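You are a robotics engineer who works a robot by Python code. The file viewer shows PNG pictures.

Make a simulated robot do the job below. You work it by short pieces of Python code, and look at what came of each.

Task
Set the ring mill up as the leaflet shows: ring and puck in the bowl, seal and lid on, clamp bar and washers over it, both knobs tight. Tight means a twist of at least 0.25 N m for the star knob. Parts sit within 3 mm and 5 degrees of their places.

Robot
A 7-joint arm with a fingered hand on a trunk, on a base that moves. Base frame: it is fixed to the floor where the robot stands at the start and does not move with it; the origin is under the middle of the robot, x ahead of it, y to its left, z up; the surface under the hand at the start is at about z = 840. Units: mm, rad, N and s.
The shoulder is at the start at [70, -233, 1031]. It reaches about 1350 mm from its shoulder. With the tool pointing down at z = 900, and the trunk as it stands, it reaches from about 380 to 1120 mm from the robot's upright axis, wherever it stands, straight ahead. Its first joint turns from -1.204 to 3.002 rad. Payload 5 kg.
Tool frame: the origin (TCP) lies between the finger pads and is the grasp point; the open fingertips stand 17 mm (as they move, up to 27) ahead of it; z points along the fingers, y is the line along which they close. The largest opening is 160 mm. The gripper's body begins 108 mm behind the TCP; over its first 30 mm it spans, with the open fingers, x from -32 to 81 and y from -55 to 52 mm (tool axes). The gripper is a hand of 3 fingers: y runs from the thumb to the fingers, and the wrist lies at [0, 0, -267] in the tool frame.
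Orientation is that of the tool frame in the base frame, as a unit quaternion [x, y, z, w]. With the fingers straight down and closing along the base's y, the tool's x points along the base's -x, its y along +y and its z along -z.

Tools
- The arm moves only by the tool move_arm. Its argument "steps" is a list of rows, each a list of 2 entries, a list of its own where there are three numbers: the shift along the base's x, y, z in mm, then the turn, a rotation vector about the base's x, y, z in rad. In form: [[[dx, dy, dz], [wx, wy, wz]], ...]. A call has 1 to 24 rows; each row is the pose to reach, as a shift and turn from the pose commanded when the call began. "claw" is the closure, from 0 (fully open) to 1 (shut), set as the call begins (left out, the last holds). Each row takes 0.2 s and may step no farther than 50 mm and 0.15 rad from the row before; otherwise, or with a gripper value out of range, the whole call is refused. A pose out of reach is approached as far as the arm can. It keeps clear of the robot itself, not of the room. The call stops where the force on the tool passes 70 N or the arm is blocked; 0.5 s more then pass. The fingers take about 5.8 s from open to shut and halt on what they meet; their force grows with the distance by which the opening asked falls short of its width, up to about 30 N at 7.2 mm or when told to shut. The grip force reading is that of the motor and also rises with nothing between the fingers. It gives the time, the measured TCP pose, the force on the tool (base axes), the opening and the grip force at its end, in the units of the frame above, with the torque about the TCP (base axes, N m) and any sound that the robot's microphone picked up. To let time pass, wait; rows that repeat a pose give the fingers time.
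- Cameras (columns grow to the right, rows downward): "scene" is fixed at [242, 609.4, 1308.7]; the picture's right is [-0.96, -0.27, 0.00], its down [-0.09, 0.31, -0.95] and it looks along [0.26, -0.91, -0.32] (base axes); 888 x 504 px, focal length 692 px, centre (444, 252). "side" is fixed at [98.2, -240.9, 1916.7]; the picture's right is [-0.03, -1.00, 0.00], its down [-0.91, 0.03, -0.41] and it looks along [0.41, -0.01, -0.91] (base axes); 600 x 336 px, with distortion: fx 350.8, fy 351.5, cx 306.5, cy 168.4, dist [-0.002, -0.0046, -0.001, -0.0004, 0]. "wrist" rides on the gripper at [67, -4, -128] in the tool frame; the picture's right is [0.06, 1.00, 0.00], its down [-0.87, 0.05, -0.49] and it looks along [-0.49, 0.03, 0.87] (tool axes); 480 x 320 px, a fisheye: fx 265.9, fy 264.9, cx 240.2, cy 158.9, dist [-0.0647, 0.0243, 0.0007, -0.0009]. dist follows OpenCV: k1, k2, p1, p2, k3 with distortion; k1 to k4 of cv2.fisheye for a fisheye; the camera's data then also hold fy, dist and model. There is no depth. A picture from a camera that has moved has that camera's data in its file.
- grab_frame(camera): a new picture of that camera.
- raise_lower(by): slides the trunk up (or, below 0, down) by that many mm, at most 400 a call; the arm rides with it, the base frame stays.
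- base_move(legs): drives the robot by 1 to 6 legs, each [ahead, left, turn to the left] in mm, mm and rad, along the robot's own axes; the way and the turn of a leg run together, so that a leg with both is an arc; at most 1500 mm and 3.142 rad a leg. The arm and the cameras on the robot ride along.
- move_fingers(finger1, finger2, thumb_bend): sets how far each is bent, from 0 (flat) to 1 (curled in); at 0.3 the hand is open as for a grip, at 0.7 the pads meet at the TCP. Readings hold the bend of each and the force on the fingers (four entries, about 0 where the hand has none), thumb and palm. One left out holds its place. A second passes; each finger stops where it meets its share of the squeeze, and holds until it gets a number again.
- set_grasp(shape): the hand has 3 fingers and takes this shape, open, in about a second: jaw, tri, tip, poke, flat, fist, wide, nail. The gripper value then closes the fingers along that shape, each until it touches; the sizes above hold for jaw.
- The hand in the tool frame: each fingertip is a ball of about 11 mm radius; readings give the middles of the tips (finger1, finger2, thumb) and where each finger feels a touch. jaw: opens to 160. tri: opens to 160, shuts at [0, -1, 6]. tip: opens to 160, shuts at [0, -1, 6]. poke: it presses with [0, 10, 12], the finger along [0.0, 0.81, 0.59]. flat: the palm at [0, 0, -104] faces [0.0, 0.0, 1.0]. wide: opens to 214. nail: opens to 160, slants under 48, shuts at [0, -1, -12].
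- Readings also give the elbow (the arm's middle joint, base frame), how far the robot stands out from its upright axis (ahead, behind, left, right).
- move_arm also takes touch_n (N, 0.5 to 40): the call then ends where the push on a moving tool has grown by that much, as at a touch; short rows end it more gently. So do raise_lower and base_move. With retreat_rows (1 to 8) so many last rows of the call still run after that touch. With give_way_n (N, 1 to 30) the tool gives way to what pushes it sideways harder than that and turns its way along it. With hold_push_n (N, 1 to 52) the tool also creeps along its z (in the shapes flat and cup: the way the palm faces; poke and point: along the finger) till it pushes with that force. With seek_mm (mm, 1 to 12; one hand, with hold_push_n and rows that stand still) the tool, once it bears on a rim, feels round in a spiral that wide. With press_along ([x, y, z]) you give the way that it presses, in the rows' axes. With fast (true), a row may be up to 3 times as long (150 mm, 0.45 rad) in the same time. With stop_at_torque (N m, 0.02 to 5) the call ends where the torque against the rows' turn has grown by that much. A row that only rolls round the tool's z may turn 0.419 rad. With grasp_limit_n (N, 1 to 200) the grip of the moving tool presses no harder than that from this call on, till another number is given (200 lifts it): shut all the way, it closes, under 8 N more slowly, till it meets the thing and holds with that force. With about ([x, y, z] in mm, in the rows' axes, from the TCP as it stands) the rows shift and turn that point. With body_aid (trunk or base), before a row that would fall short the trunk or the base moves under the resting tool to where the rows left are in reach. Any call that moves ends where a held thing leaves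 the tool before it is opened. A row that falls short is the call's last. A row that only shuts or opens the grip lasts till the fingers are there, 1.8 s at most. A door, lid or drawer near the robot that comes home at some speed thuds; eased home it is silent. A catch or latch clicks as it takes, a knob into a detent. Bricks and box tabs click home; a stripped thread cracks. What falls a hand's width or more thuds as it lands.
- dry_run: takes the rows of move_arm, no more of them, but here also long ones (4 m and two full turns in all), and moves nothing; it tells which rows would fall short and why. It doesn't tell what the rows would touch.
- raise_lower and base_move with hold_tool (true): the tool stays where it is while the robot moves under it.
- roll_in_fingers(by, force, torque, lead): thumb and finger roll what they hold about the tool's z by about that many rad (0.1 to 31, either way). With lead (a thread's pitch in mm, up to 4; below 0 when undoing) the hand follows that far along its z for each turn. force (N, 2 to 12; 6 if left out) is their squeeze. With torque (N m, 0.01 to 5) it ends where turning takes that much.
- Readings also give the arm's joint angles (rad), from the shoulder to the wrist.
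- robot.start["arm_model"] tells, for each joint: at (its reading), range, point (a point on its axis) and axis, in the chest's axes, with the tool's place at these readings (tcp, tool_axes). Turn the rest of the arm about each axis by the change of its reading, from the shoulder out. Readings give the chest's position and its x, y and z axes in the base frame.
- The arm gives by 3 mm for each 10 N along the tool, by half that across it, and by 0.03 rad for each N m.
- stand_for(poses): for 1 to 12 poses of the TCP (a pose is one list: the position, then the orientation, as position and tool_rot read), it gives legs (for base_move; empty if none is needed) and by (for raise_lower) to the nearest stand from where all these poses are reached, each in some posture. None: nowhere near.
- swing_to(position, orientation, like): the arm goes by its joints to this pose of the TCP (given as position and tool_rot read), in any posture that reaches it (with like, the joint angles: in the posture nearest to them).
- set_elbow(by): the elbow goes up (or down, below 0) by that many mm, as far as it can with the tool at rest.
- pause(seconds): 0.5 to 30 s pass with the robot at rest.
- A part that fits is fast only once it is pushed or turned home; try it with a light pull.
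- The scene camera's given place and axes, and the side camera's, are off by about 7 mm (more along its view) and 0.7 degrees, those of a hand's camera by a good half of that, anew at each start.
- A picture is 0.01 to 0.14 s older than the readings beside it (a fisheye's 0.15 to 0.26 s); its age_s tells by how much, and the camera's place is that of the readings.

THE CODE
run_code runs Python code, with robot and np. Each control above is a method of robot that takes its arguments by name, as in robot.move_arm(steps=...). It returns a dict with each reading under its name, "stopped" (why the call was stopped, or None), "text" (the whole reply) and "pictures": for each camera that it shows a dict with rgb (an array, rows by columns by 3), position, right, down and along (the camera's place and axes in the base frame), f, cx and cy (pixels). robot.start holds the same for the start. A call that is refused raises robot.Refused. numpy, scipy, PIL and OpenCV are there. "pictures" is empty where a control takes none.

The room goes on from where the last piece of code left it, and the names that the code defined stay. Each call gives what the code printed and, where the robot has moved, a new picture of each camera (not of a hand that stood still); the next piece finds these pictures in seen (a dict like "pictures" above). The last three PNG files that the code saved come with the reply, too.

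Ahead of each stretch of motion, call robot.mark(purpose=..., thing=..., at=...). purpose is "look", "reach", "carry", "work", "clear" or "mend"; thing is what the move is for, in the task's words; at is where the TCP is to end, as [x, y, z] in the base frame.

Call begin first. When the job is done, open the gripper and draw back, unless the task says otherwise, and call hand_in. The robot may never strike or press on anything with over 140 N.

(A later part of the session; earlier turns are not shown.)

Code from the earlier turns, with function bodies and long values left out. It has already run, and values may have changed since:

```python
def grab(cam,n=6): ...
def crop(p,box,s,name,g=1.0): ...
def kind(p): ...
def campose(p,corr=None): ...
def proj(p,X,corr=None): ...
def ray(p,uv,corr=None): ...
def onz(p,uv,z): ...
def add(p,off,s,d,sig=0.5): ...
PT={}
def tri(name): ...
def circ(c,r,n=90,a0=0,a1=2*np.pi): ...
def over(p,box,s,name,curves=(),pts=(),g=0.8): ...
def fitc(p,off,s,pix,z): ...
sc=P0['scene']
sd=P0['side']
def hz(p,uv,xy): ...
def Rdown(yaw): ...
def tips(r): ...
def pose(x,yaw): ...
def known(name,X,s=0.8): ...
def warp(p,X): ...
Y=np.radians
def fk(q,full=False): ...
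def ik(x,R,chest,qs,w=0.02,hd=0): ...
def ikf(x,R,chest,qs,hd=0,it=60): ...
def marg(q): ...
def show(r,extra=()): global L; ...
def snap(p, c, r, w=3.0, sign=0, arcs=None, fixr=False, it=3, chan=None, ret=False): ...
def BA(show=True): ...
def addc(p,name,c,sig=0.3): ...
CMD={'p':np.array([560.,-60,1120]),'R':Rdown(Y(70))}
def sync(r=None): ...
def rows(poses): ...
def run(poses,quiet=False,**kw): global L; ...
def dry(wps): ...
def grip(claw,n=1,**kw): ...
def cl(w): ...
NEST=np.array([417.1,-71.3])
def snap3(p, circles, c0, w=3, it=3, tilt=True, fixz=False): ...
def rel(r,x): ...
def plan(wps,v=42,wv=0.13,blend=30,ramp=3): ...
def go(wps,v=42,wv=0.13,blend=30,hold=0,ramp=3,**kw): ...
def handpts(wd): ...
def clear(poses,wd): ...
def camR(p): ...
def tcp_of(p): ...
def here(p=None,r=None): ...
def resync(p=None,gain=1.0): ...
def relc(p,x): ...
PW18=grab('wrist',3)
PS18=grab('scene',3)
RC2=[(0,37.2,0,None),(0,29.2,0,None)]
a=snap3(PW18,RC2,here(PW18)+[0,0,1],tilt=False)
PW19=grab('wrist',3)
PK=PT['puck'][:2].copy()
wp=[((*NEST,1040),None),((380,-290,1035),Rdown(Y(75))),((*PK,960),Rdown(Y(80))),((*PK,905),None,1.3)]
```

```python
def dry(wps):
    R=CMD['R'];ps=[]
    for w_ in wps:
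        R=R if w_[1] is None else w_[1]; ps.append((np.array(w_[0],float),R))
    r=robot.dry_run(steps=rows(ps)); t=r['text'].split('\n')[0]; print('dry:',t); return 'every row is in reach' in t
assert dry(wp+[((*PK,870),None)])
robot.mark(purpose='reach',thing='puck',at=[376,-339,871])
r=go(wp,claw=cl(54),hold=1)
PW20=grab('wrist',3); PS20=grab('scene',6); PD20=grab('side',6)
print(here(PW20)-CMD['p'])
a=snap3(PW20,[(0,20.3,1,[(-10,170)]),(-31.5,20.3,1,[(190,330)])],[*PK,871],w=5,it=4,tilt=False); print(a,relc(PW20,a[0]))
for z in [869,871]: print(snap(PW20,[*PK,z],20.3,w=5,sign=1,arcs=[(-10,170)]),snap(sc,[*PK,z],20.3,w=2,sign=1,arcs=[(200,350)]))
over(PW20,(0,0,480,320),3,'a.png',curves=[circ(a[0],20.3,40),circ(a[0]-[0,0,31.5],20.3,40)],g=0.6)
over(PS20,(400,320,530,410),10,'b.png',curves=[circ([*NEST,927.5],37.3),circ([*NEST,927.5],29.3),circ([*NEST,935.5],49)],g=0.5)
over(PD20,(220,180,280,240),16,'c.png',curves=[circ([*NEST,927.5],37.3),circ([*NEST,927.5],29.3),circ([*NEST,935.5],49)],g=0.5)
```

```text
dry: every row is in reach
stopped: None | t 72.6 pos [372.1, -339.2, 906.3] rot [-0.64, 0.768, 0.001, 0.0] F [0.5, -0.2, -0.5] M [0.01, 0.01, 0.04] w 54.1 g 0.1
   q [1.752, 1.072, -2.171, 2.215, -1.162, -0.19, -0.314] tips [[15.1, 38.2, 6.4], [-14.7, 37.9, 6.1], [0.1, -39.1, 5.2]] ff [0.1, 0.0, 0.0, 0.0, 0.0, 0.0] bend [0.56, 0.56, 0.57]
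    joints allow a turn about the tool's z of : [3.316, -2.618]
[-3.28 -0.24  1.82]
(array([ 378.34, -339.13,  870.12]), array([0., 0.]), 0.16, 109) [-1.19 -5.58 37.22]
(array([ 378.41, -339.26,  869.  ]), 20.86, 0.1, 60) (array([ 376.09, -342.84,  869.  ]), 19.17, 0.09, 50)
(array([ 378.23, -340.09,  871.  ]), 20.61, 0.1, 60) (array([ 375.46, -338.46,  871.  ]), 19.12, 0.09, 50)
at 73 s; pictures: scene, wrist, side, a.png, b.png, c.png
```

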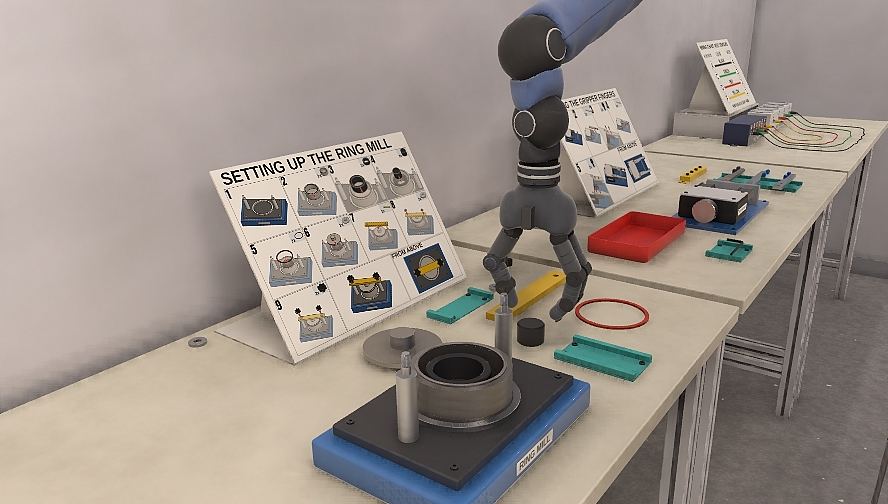

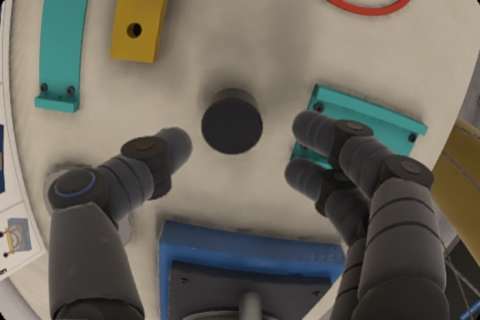

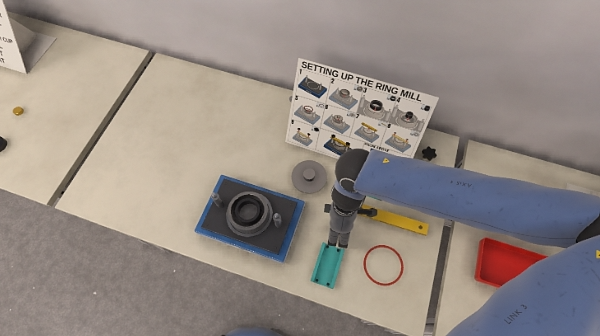

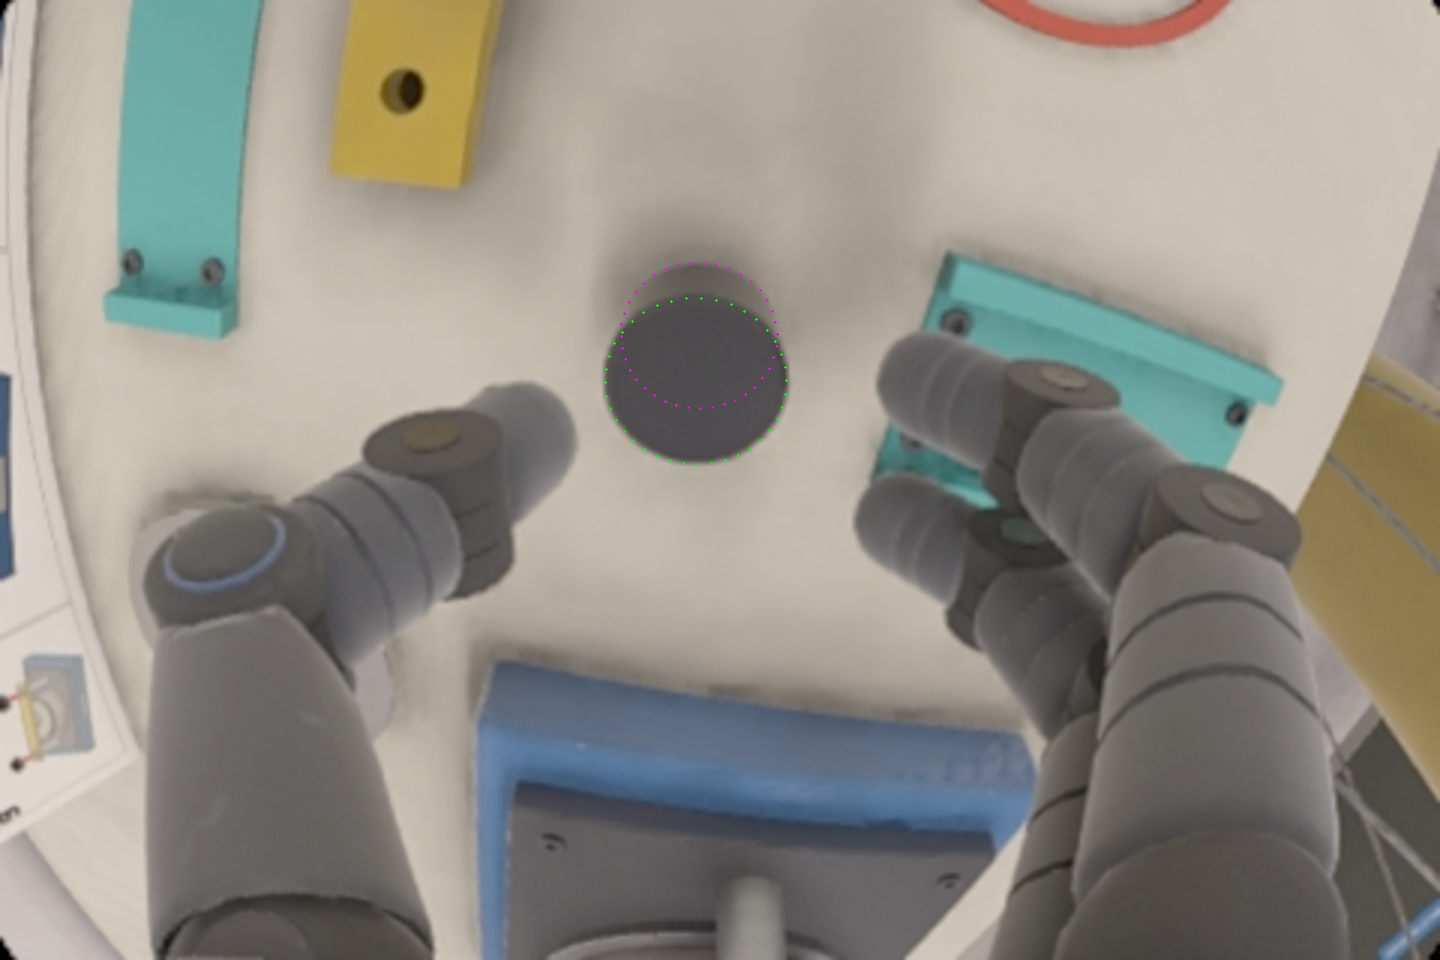

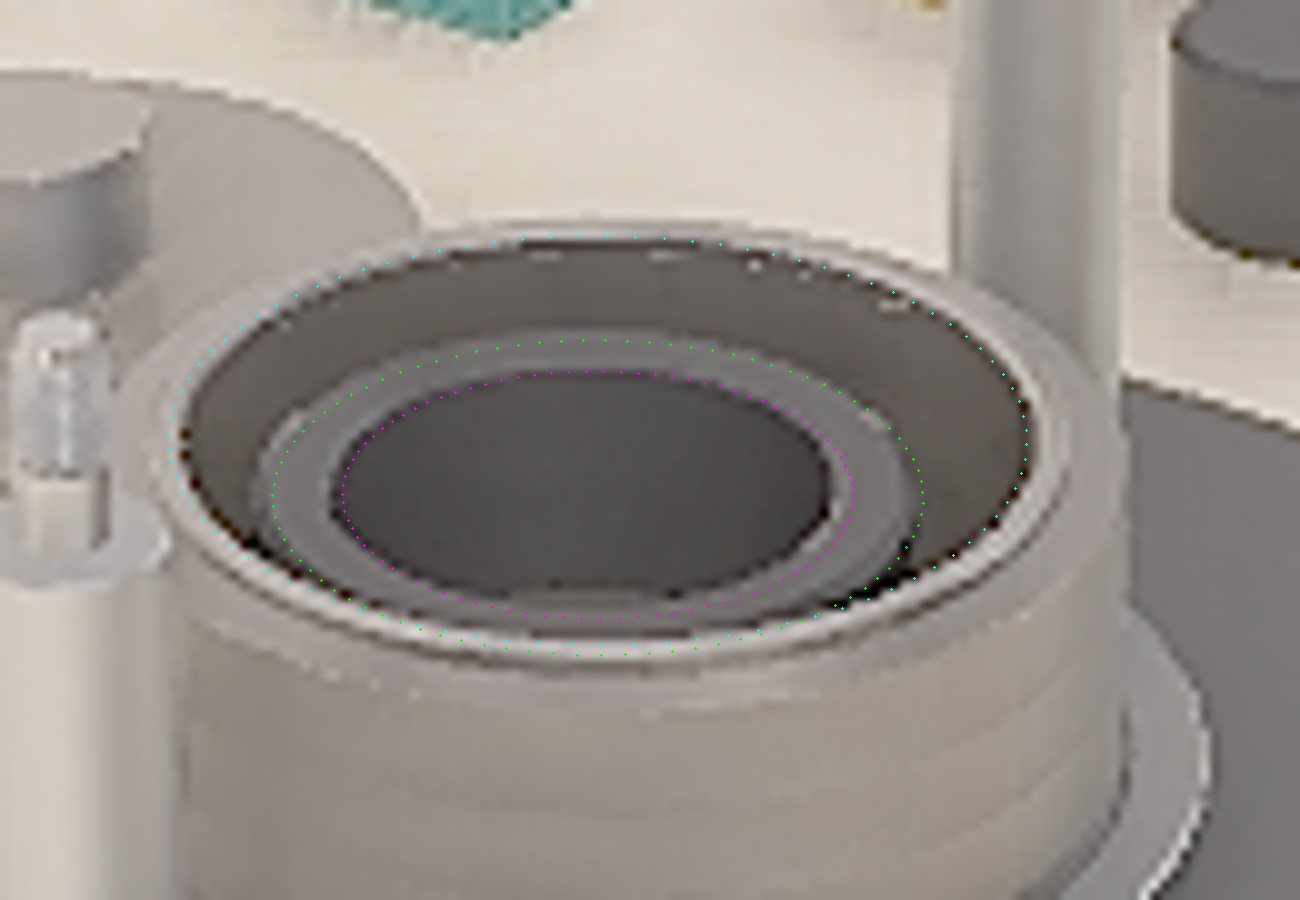

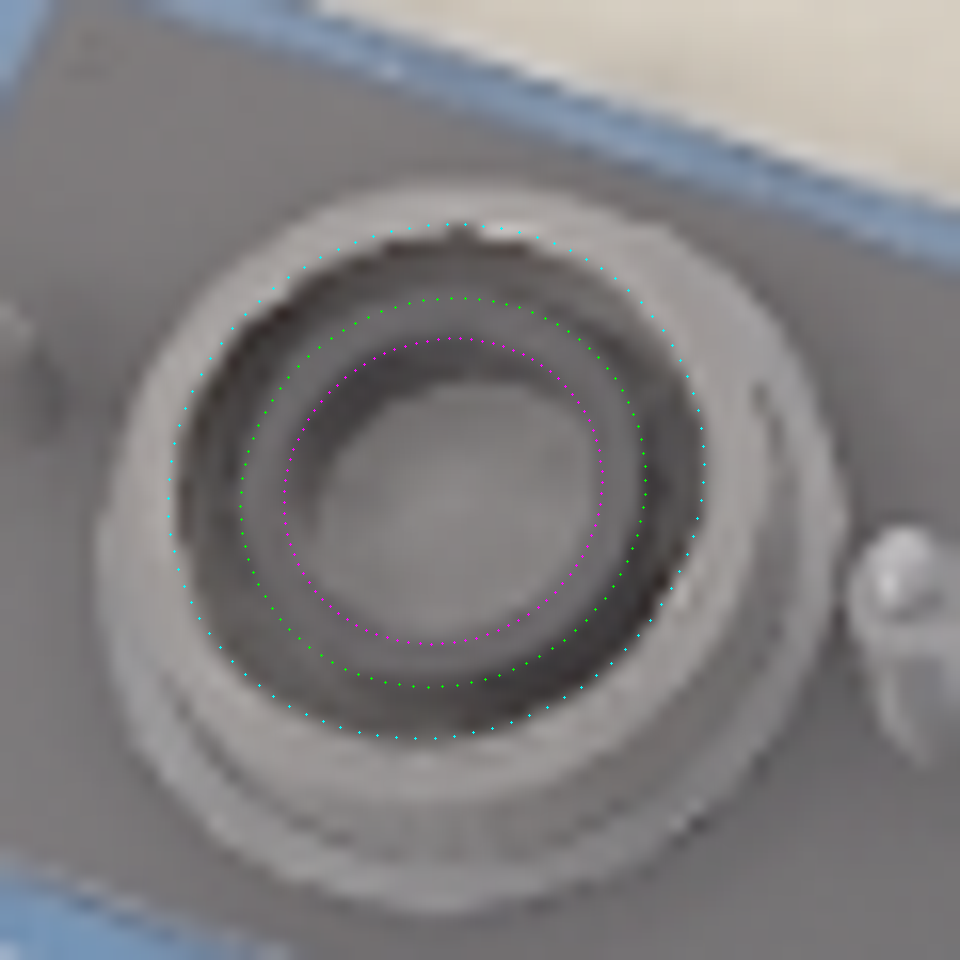

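```python
def shift_for(p,x,want):
    # shift of the hand that brings point x (as seen in p) to tool coordinates 'want'
    t,R=tcp_of(p); return R.apply(relc(p,x)-np.array(want,float))
def fit_ring():
    out={}
    for nm,p in [('scene',grab('scene',5)),('side',grab('side',5))]:
        out[nm]=(snap(p,[*NEST,928.3],29.2,w=3 if nm=='scene' else 1.2,sign=1,arcs=None if nm=='scene' else [(-60,110)],fixr=True)[0]-snap(p,[*NEST,935.5],48.7,w=2,sign=1)[0])[:2]
    return out
print(fit_ring())
d=shift_for(PW20,[378.3,-339.5,870.3],[0.4,2.0,0.0]); print(d)
r=go([(CMD['p']+d*[1,1,.45],None),(CMD['p']+d,None)],v=12,blend=8)
r=grip(1.0,1,grasp_limit_n=15)
PW21=grab('wrist',3)
a=snap3(PW21,[(0,20.5,1,[(40,120),(230,300)])],here(PW21)+[-2,0,0],w=4,it=4,tilt=False); print(a,relc(PW21,a[0]))
over(PW21,(100,20,380,240),4,'a.png',curves=[circ(a[0],20.5,40),circ(a[0]-[0,0,31],20.5,40)],g=0.6)
```

```text
{'scene': array([2.96, 0.69]), 'side': array([2.44, 0.98])}
[  7.72  -0.09 -37.04]
stopped: None | t 74.1 pos [382.0, -339.2, 869.0] rot [-0.64, 0.768, 0.002, 0.0] F [-0.7, -0.2, 0.6] M [-0.01, -0.02, 0.02] w 54.1 g 0.1
   q [1.684, 1.047, -2.173, 2.159, -1.114, -0.225, -0.351] tips [[15.1, 38.2, 6.4], [-14.7, 37.9, 6.1], [0.1, -39.1, 5.2]] ff [0.0, 0.0, 0.1, 0.0, 0.1, 0.1] bend [0.56, 0.56, 0.57]
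    joints allow a turn about the tool's z of : [3.316, -2.618]
stopped: None | t 75.8 pos [381.8, -339.3, 868.7] rot [-0.64, 0.768, 0.002, 0.0] F [-1.1, 0.0, 0.2] M [0.01, 0.0, 0.01] w 33.3 g 12.5
   q [1.684, 1.047, -2.173, 2.159, -1.112, -0.225, -0.351] tips [[14.5, 28.5, 5.6], [-15.0, 28.4, 6.5], [-0.6, -27.5, 4.3]] ff [4.8, 4.9, 0.1, 0.0, 9.8, 0.0] bend [0.61, 0.62, 0.62]
    mean force : [-0.18, 0.07, 0.2]
    touch : [[11.6, 20.5, 6.3], [-11.2, 20.1, 5.9], [-1.0, -18.8, 4.7]]
    joints allow a turn about the tool's z of : [3.316, -2.618]
(array([ 377.8 , -340.19,  870.19]), array([-0., -0.]), 0.11, 42) [ 1.15  3.   -1.72]
at 76 s; pictures: scene, wrist, side, a.png
```

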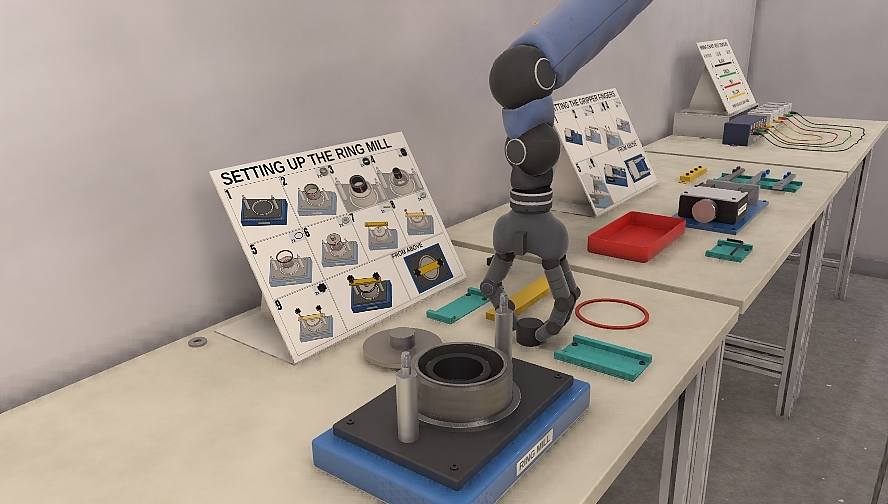

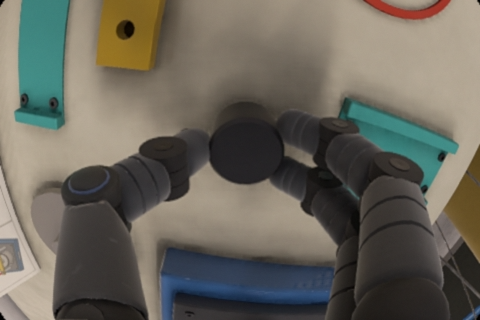

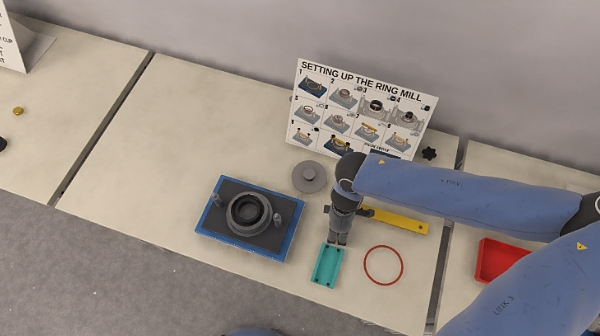

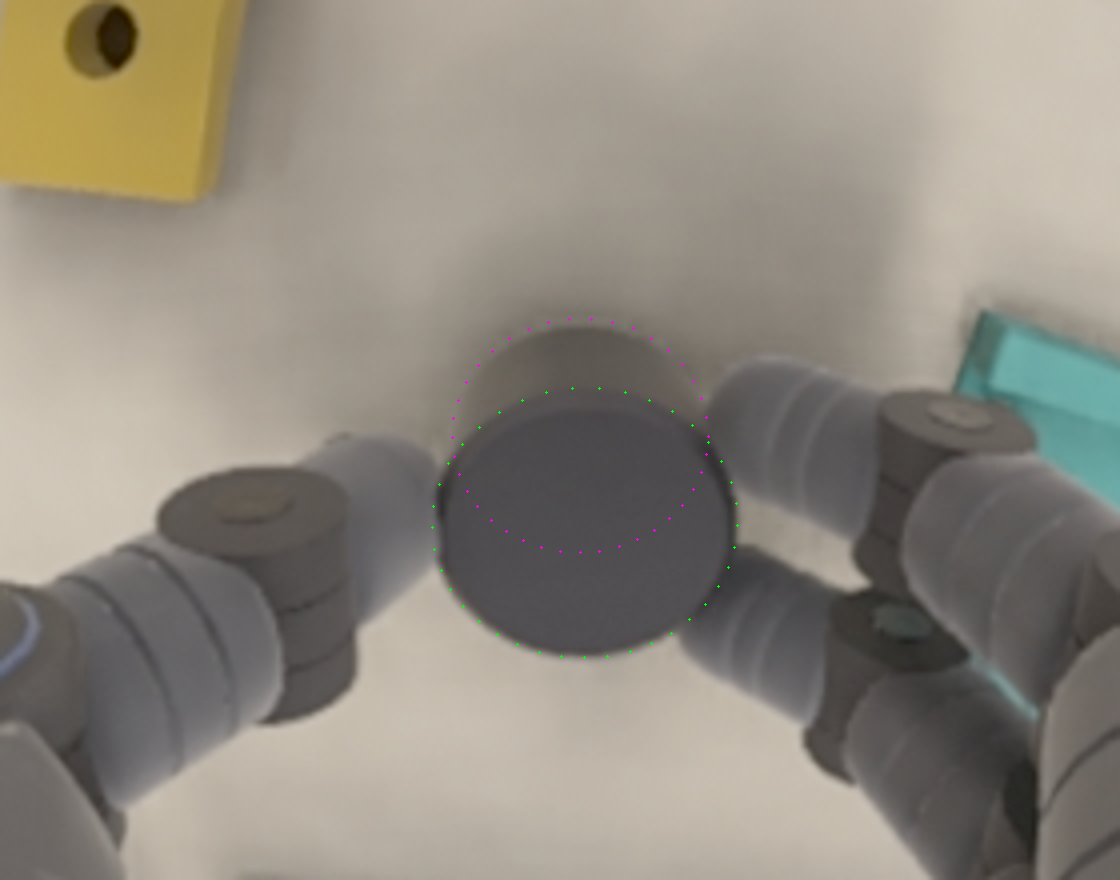

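```python
robot.mark(purpose='carry',thing='puck',at=[420,-72,949])
resync(PW21,0.6)
TP=np.array([419.6,-71.7])
wp=[(CMD['p']+[0,0,14],None,4),((385,-315,1035),None),((*TP,1045),Rdown(Y(70))),((*TP,985),None),((*TP,962),None,2.5)]
print(clear(plan(wp,v=38),35)); assert dry(wp)
r=go(wp,v=38,hold=1)
PW22=grab('wrist',3); PS22=grab('scene',3); print(here(PW22))
over(PS22,(400,270,550,410),8,'b.png',curves=[circ([*NEST,928.3],29.2),circ([*NEST,here(PW22)[2]+.5],20.3,40),circ([*NEST,here(PW22)[2]-30.5],20.3,40)],pts=tips(L),g=0.5)
over(PW22,(100,0,380,260),4,'a.png',curves=[circ([*NEST,928.3],37.3),circ([*NEST,here(PW22)[2]+.5],20.3,40),circ([*NEST,935.4],49.3)],g=0.5)
```

```text
resync [-1.98 -0.31  0.63]
{'leaf': 178, 'wall': 394, 'post': 33}
dry: every row is in reach
stopped: None | t 79.8 pos [419.8, -71.9, 962.3] rot [-0.575, 0.818, 0.003, -0.001] F [-0.3, -0.6, -3.3] M [-0.01, -0.01, -0.02] w 32.5 g 14.7
   q [1.768, 0.534, -2.033, 2.166, -1.176, -0.056, 0.354] tips [[15.3, 27.5, 6.0], [-15.0, 28.4, 6.5], [-0.6, -27.5, 4.3]] ff [6.1, 6.7, 0.0, 0.0, 13.0, 0.0] bend [0.61, 0.62, 0.62]
    touch : [[11.1, 20.8, 5.3], [-11.8, 20.3, 5.4], [-0.3, -17.5, 4.8]]
    joints allow a turn about the tool's z of : [2.618, -3.316]
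[419.05 -72.42 962.4 ]
at 80 s; pictures: scene, wrist, side, b.png, a.png
```

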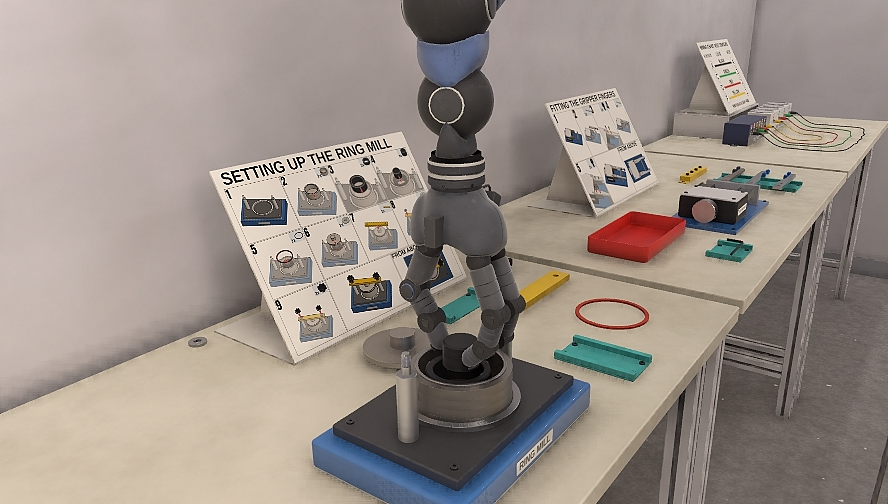

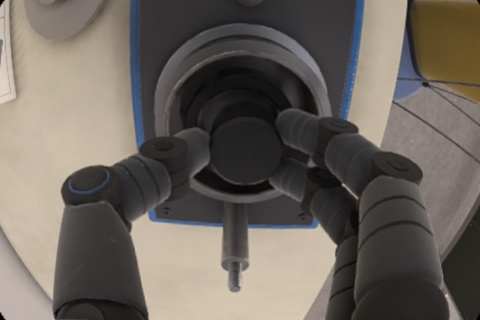

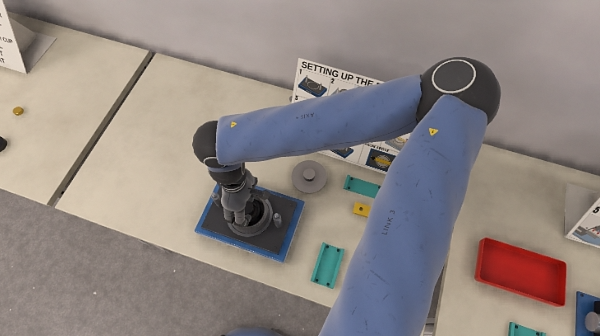

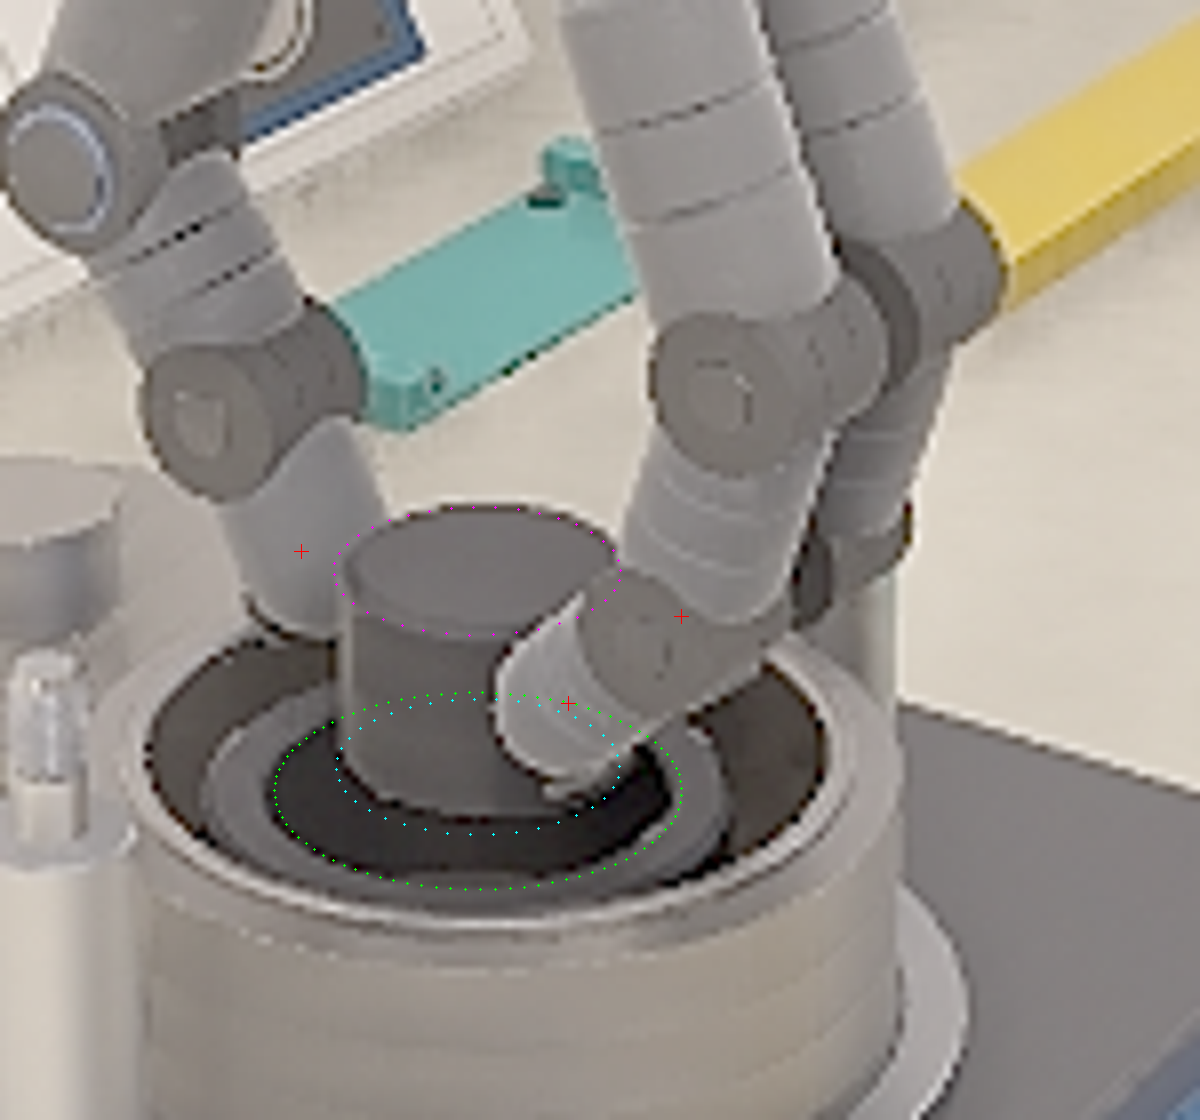

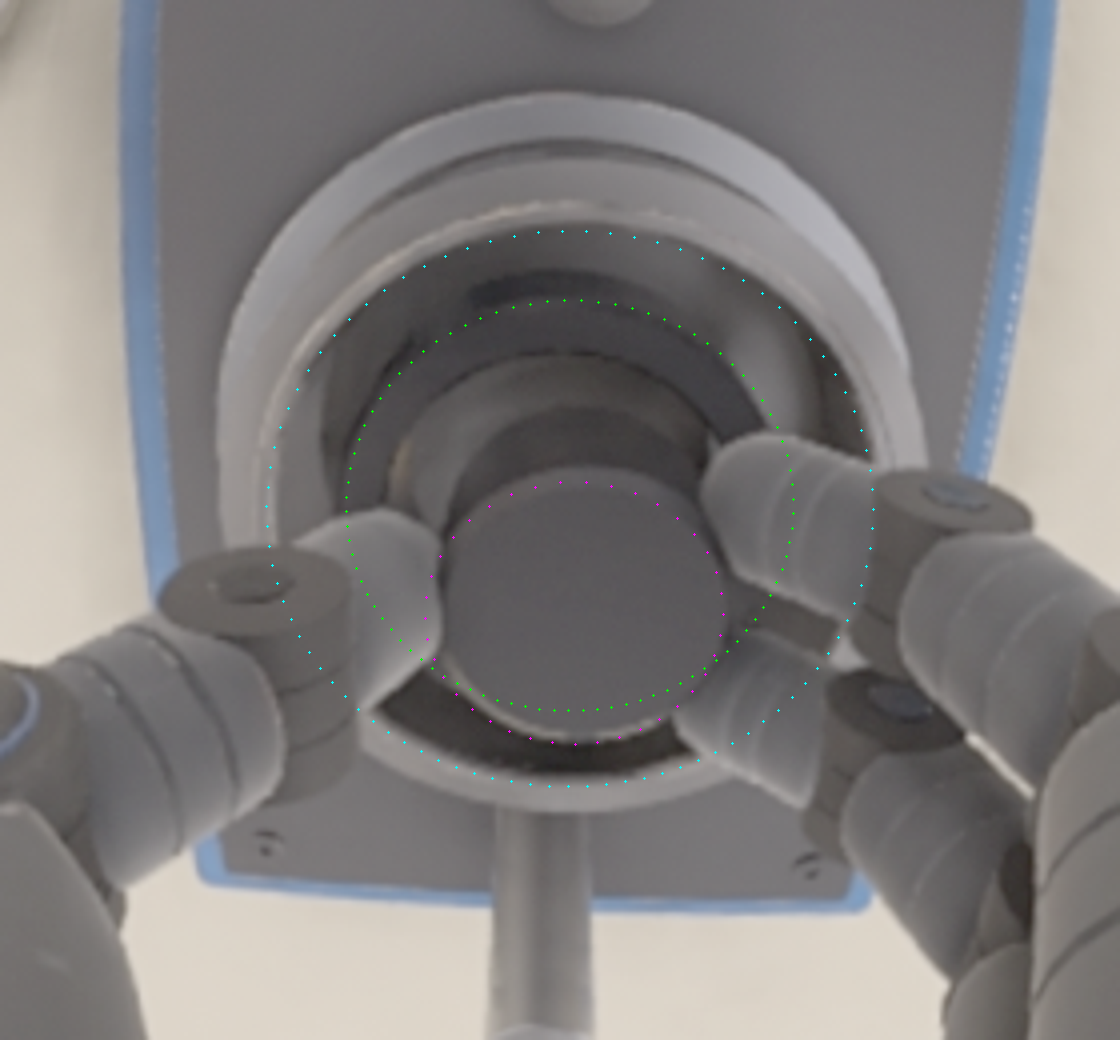

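```python
robot.mark(purpose='mend',thing='ring',at=[411,-74,950])
dn=np.array([-0.96,-0.28,0]); C0=np.array([*TP,950.])+[0.4,0,0]
r=go([(C0+dn*2,None),(C0+dn*8.7,None,1.6)],v=5,blend=3,hold=1)
PW23=grab('wrist',3); PS23=grab('scene',4); print(here(PW23))
def ringscene(p): return snap(p,[*NEST,928.3],37.3,w=3,sign=-1,arcs=[(-40,10),(150,200)],fixr=True),snap(p,[*NEST,928.3],29.2,w=3,sign=1,arcs=[(-20,120)],fixr=True)
print(ringscene(PS20));print(ringscene(PS23))
over(PS23,(400,300,550,410),8,'b.png',curves=[circ([416.5,-71.2,928.8],29.2),circ([416.5,-71.2,928.8],37.5),circ([416.5,-71.2,935.6],48.7)],g=0.5)
over(PW23,(100,0,380,260),4,'a.png',curves=[circ([*NEST,928.3],37.3),circ([*NEST,928.3],29.2),circ([*NEST,935.4],49.3)],g=0.5)
```

```text
stopped: None | t 81.5 pos [412.2, -73.2, 950.9] rot [-0.575, 0.818, 0.003, -0.001] F [1.7, 0.5, -3.7] M [0.02, -0.04, 0.03] w 32.5 g 15.4
   q [1.749, 0.536, -2.04, 2.173, -1.171, -0.082, 0.358] tips [[15.3, 27.5, 6.0], [-15.0, 28.4, 6.5], [-0.6, -27.5, 4.3]] ff [5.6, 6.8, 0.1, 0.1, 13.8, 0.0] bend [0.61, 0.62, 0.62]
    touch : [[10.4, 20.7, 6.0], [-11.5, 20.0, 6.8], [-0.9, -17.0, 5.1]]
    joints allow a turn about the tool's z of : [2.618, -3.316]
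[412.42 -74.09 950.96]
((array([419.15, -70.47, 928.3 ]), 37.3, 0.17, 33), (array([418.44, -70.88, 928.3 ]), 29.2, 0.11, 47))
((array([416.84, -71.58, 928.3 ]), 37.3, 0.19, 31), (array([417.14, -71.64, 928.3 ]), 29.2, 0.1, 47))
at 82 s; pictures: scene, wrist, side, b.png, a.png
```

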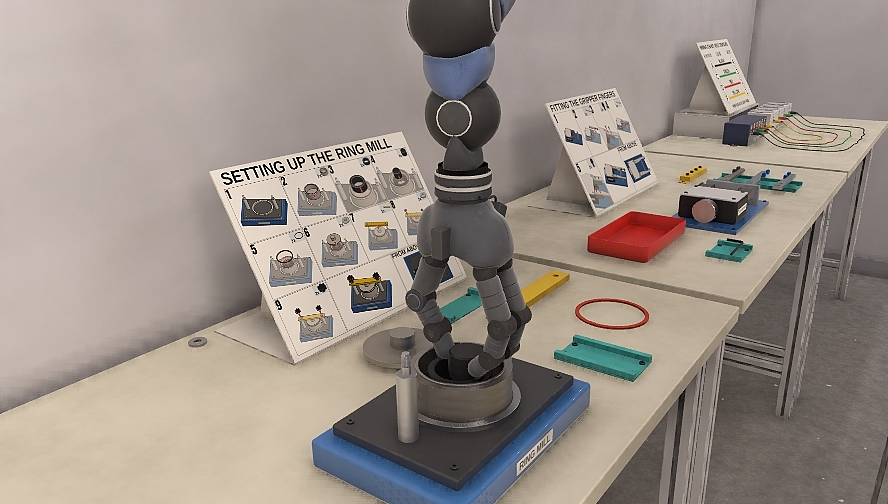

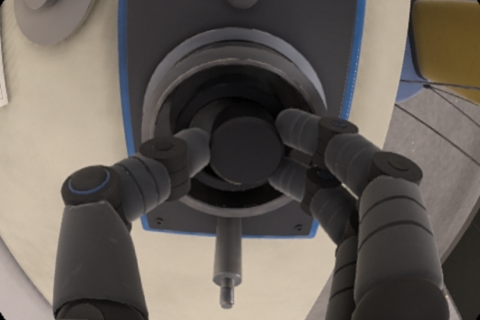

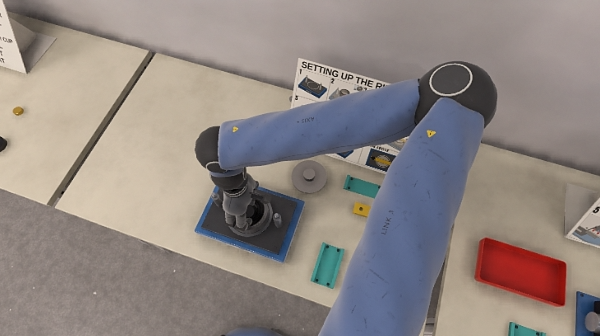

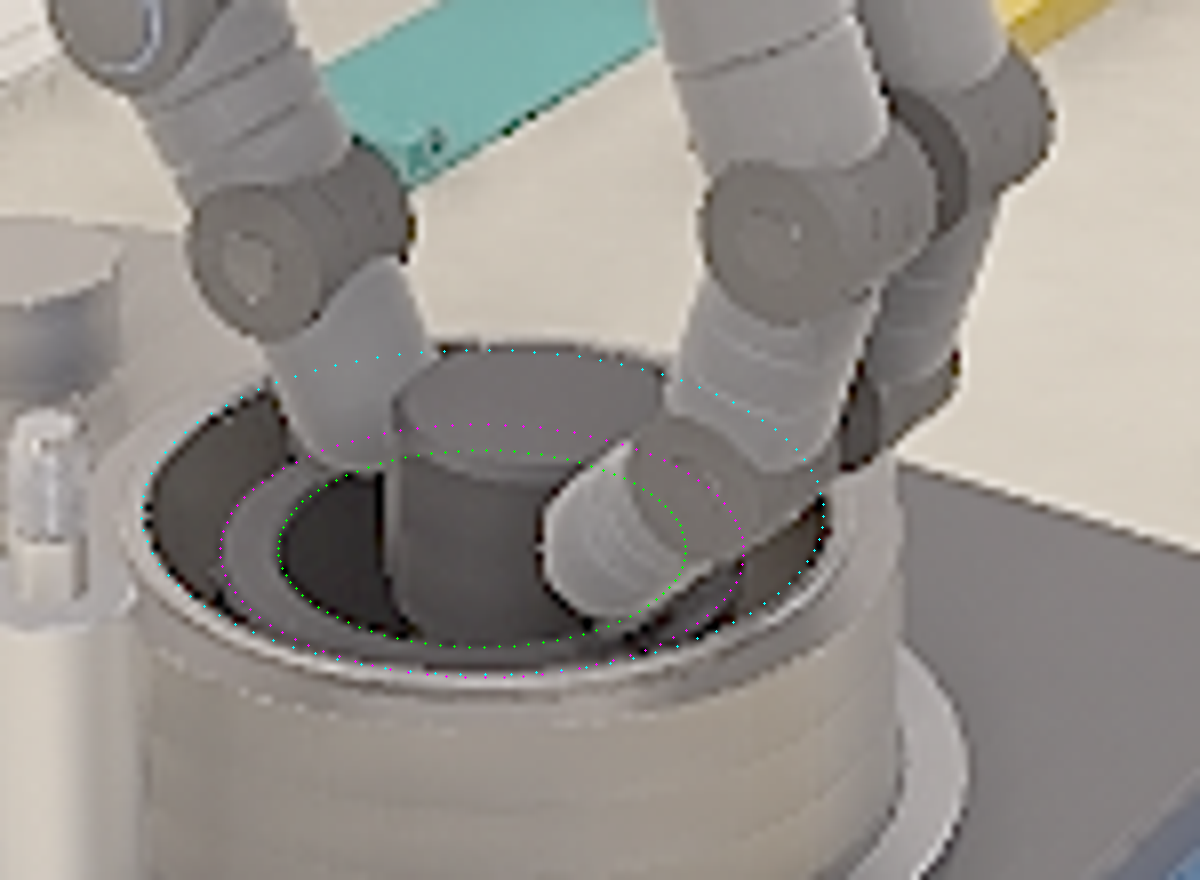

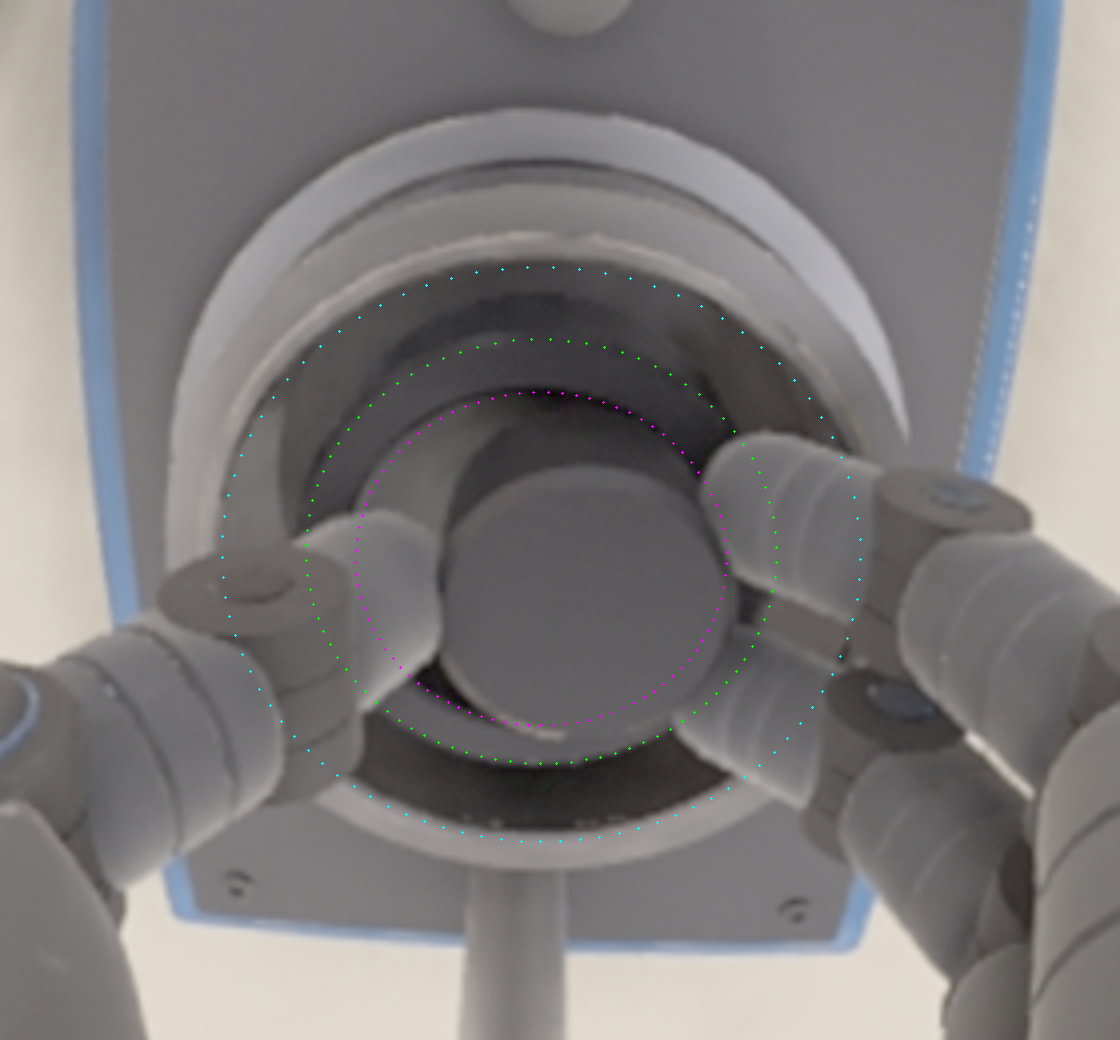

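```python
robot.mark(purpose='carry',thing='puck',at=[420,-72,950])
r=go([(C0+[0.2,0.1,-0.7],None)],v=5,hold=1)
PW24=grab('wrist',3); PS24=grab('scene',3); h=here(PW24); print(h)
bw=snap(PW24,[*NEST,935.5],49,w=4,sign=1,arcs=[(190,310),(30,100)],fixr=True)[0]; print('bowl rel',relc(PW24,bw))
pk=snap(PS24,[*NEST,h[2]+.5],20.0,w=2,sign=0,arcs=[(-60,100)],fixr=True); print(pk)
if np.linalg.norm(relc(PW24,bw)[:2]-[0.7,2.9])<1.5:
    robot.mark(purpose='clear',thing='puck',at=[420,-72,1030])
    r=grip(cl(46),1)
    PW25=grab('wrist',3); PS25=grab('scene',3)
    bw=snap(PW25,[*NEST,935.5],49,w=4,sign=1,arcs=[(190,310),(30,100)],fixr=True)[0]
    over(PW25,(100,0,380,260),4,'a.png',curves=[circ(bw-[0,0,7],37.3),circ(bw-[0,0,7],29.2),circ(bw,49),circ(bw-[0,0,7],20.2,40)],g=0.5)
```

```text
stopped: None | t 82.8 pos [420.3, -71.4, 951.0] rot [-0.575, 0.818, 0.003, -0.001] F [0.3, 0.0, -2.3] M [0.03, 0.01, 0.01] w 32.5 g 14.9
   q [1.749, 0.532, -2.039, 2.154, -1.173, -0.073, 0.342] tips [[15.3, 27.5, 6.0], [-15.0, 28.4, 6.5], [-0.6, -27.5, 4.3]] ff [6.1, 6.8, 0.0, 0.1, 13.1, 0.0] bend [0.61, 0.62, 0.62]
    touch : [[11.0, 20.8, 5.5], [-12.0, 20.2, 6.2], [-1.5, -17.1, 4.6]]
    joints allow a turn about the tool's z of : [2.618, -3.316]
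[421.1  -72.25 951.41]
bowl rel [ 0.85  3.39 16.34]
(array([416.07, -66.53, 951.91]), 20.0, 0.18, 48)
stopped: None | t 84.0 pos [419.1, -71.3, 950.1] rot [-0.575, 0.818, 0.003, -0.001] F [-0.7, 0.7, 0.2] M [0.01, 0.0, -0.04] w 45.4 g 0.1
   q [1.747, 0.531, -2.037, 2.154, -1.173, -0.073, 0.344] tips [[15.3, 33.2, 7.1], [-15.3, 33.4, 6.6], [0.1, -35.3, 5.0]] ff [0.0, 0.0, 0.1, 0.0, 0.0, 0.1] bend [0.59, 0.58, 0.58]
    mean force : [0.12, -0.15, -0.89]
    joints allow a turn about the tool's z of : [2.618, -3.316]
at 84 s; pictures: scene, wrist, side, a.png
```

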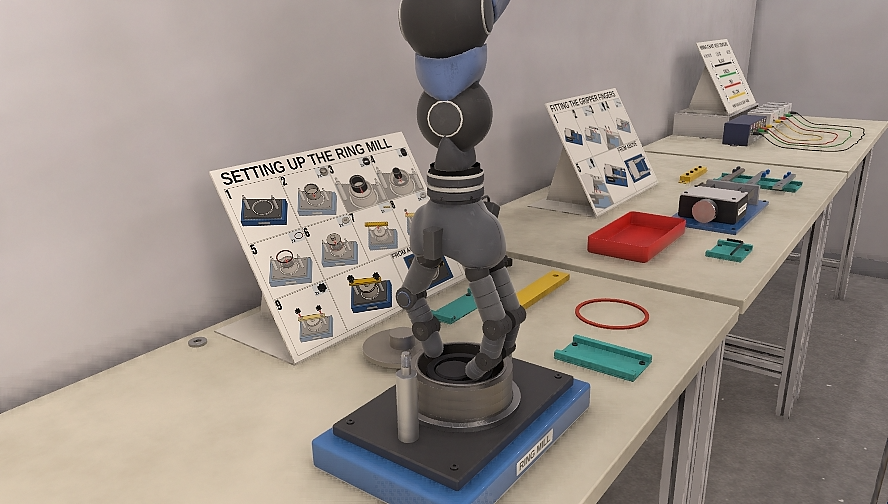

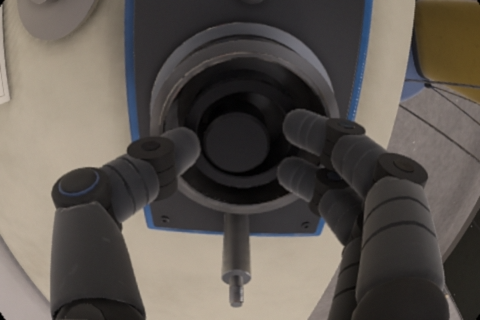

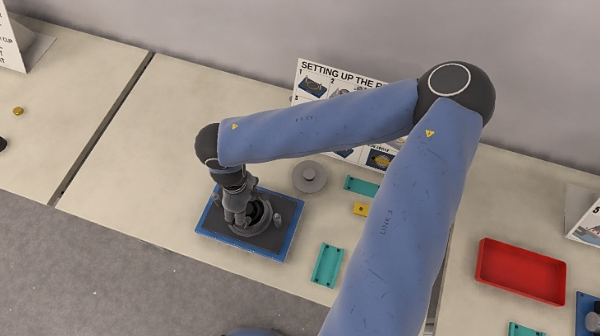

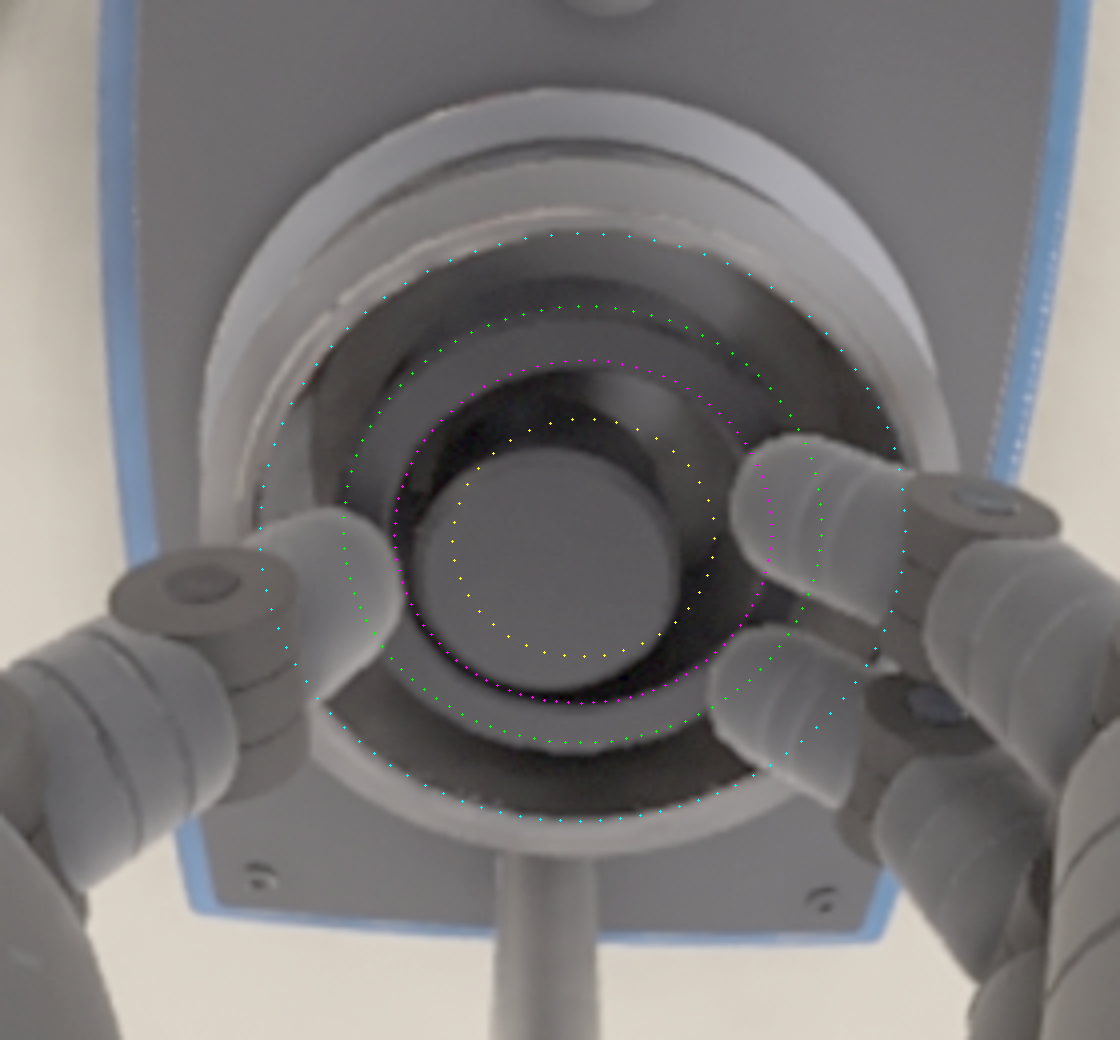

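```python
def inbowl(p,pk0,arcb=[(190,310),(30,110)],arcr=[(200,300),(20,110)],arcp=None,zb=935.5):
    bw=snap3(p,[(0,49.0,1,arcb)],[*NEST,zb],w=4,it=4,tilt=False)[0]
    rg=snap3(p,[(0,29.2,1,arcr),(0,37.3,-1,arcr)],bw-[0,0,7],w=4,it=4,tilt=False)
    pk=snap3(p,[(0,20.2,-1,arcp)],bw+[*pk0,-7],w=4,it=4,tilt=False)
    rg2=snap3(p,[(0,29.2,1,arcr),(0,37.3,-1,arcr)],bw-[0,0,7],w=4,it=4,tilt=False,fixz=True)
    pk2=snap3(p,[(0,20.2,-1,arcp)],bw+[*pk0,-7],w=4,it=4,tilt=False,fixz=True)
    print('bowl',bw,'ring',rg[0]-bw,rg[2:],rg2[0]-bw,'puck',pk[0]-bw,pk[2:],pk2[0]-bw); return bw,rg2[0],pk2[0]
bw,rg,pk=inbowl(PW25,[7,3])
PD25=grab('side',5)
print(ringscene(PS25))
over(PS25,(400,300,550,410),8,'b.png',curves=[circ([416.5,-71.2,928.8],29.2),circ([416.5,-71.2,928.8],37.5),circ(np.array([416.5,-71.2,935.8])+pk-bw,20.2,40)],g=0.5)
crop(PS25,(405,320,485,390),14,'c.png',0.5)
crop(PS22,(405,300,505,380),12,'a.png',0.5)
```

```text
bowl [416.08 -72.38 935.29] ring [ 1.59  1.08 -7.3 ] (0.5, 94) [ 1.45  0.95 -7.  ] puck [ 6.32  1.1  -1.7 ] (0.16, 117) [ 6.44  1.63 -2.87]
((array([416.61, -70.78, 928.3 ]), 37.3, 0.27, 33), (array([417.12, -70.85, 928.3 ]), 29.2, 0.22, 47))
at 84 s; pictures: b.png, c.png, a.png
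```

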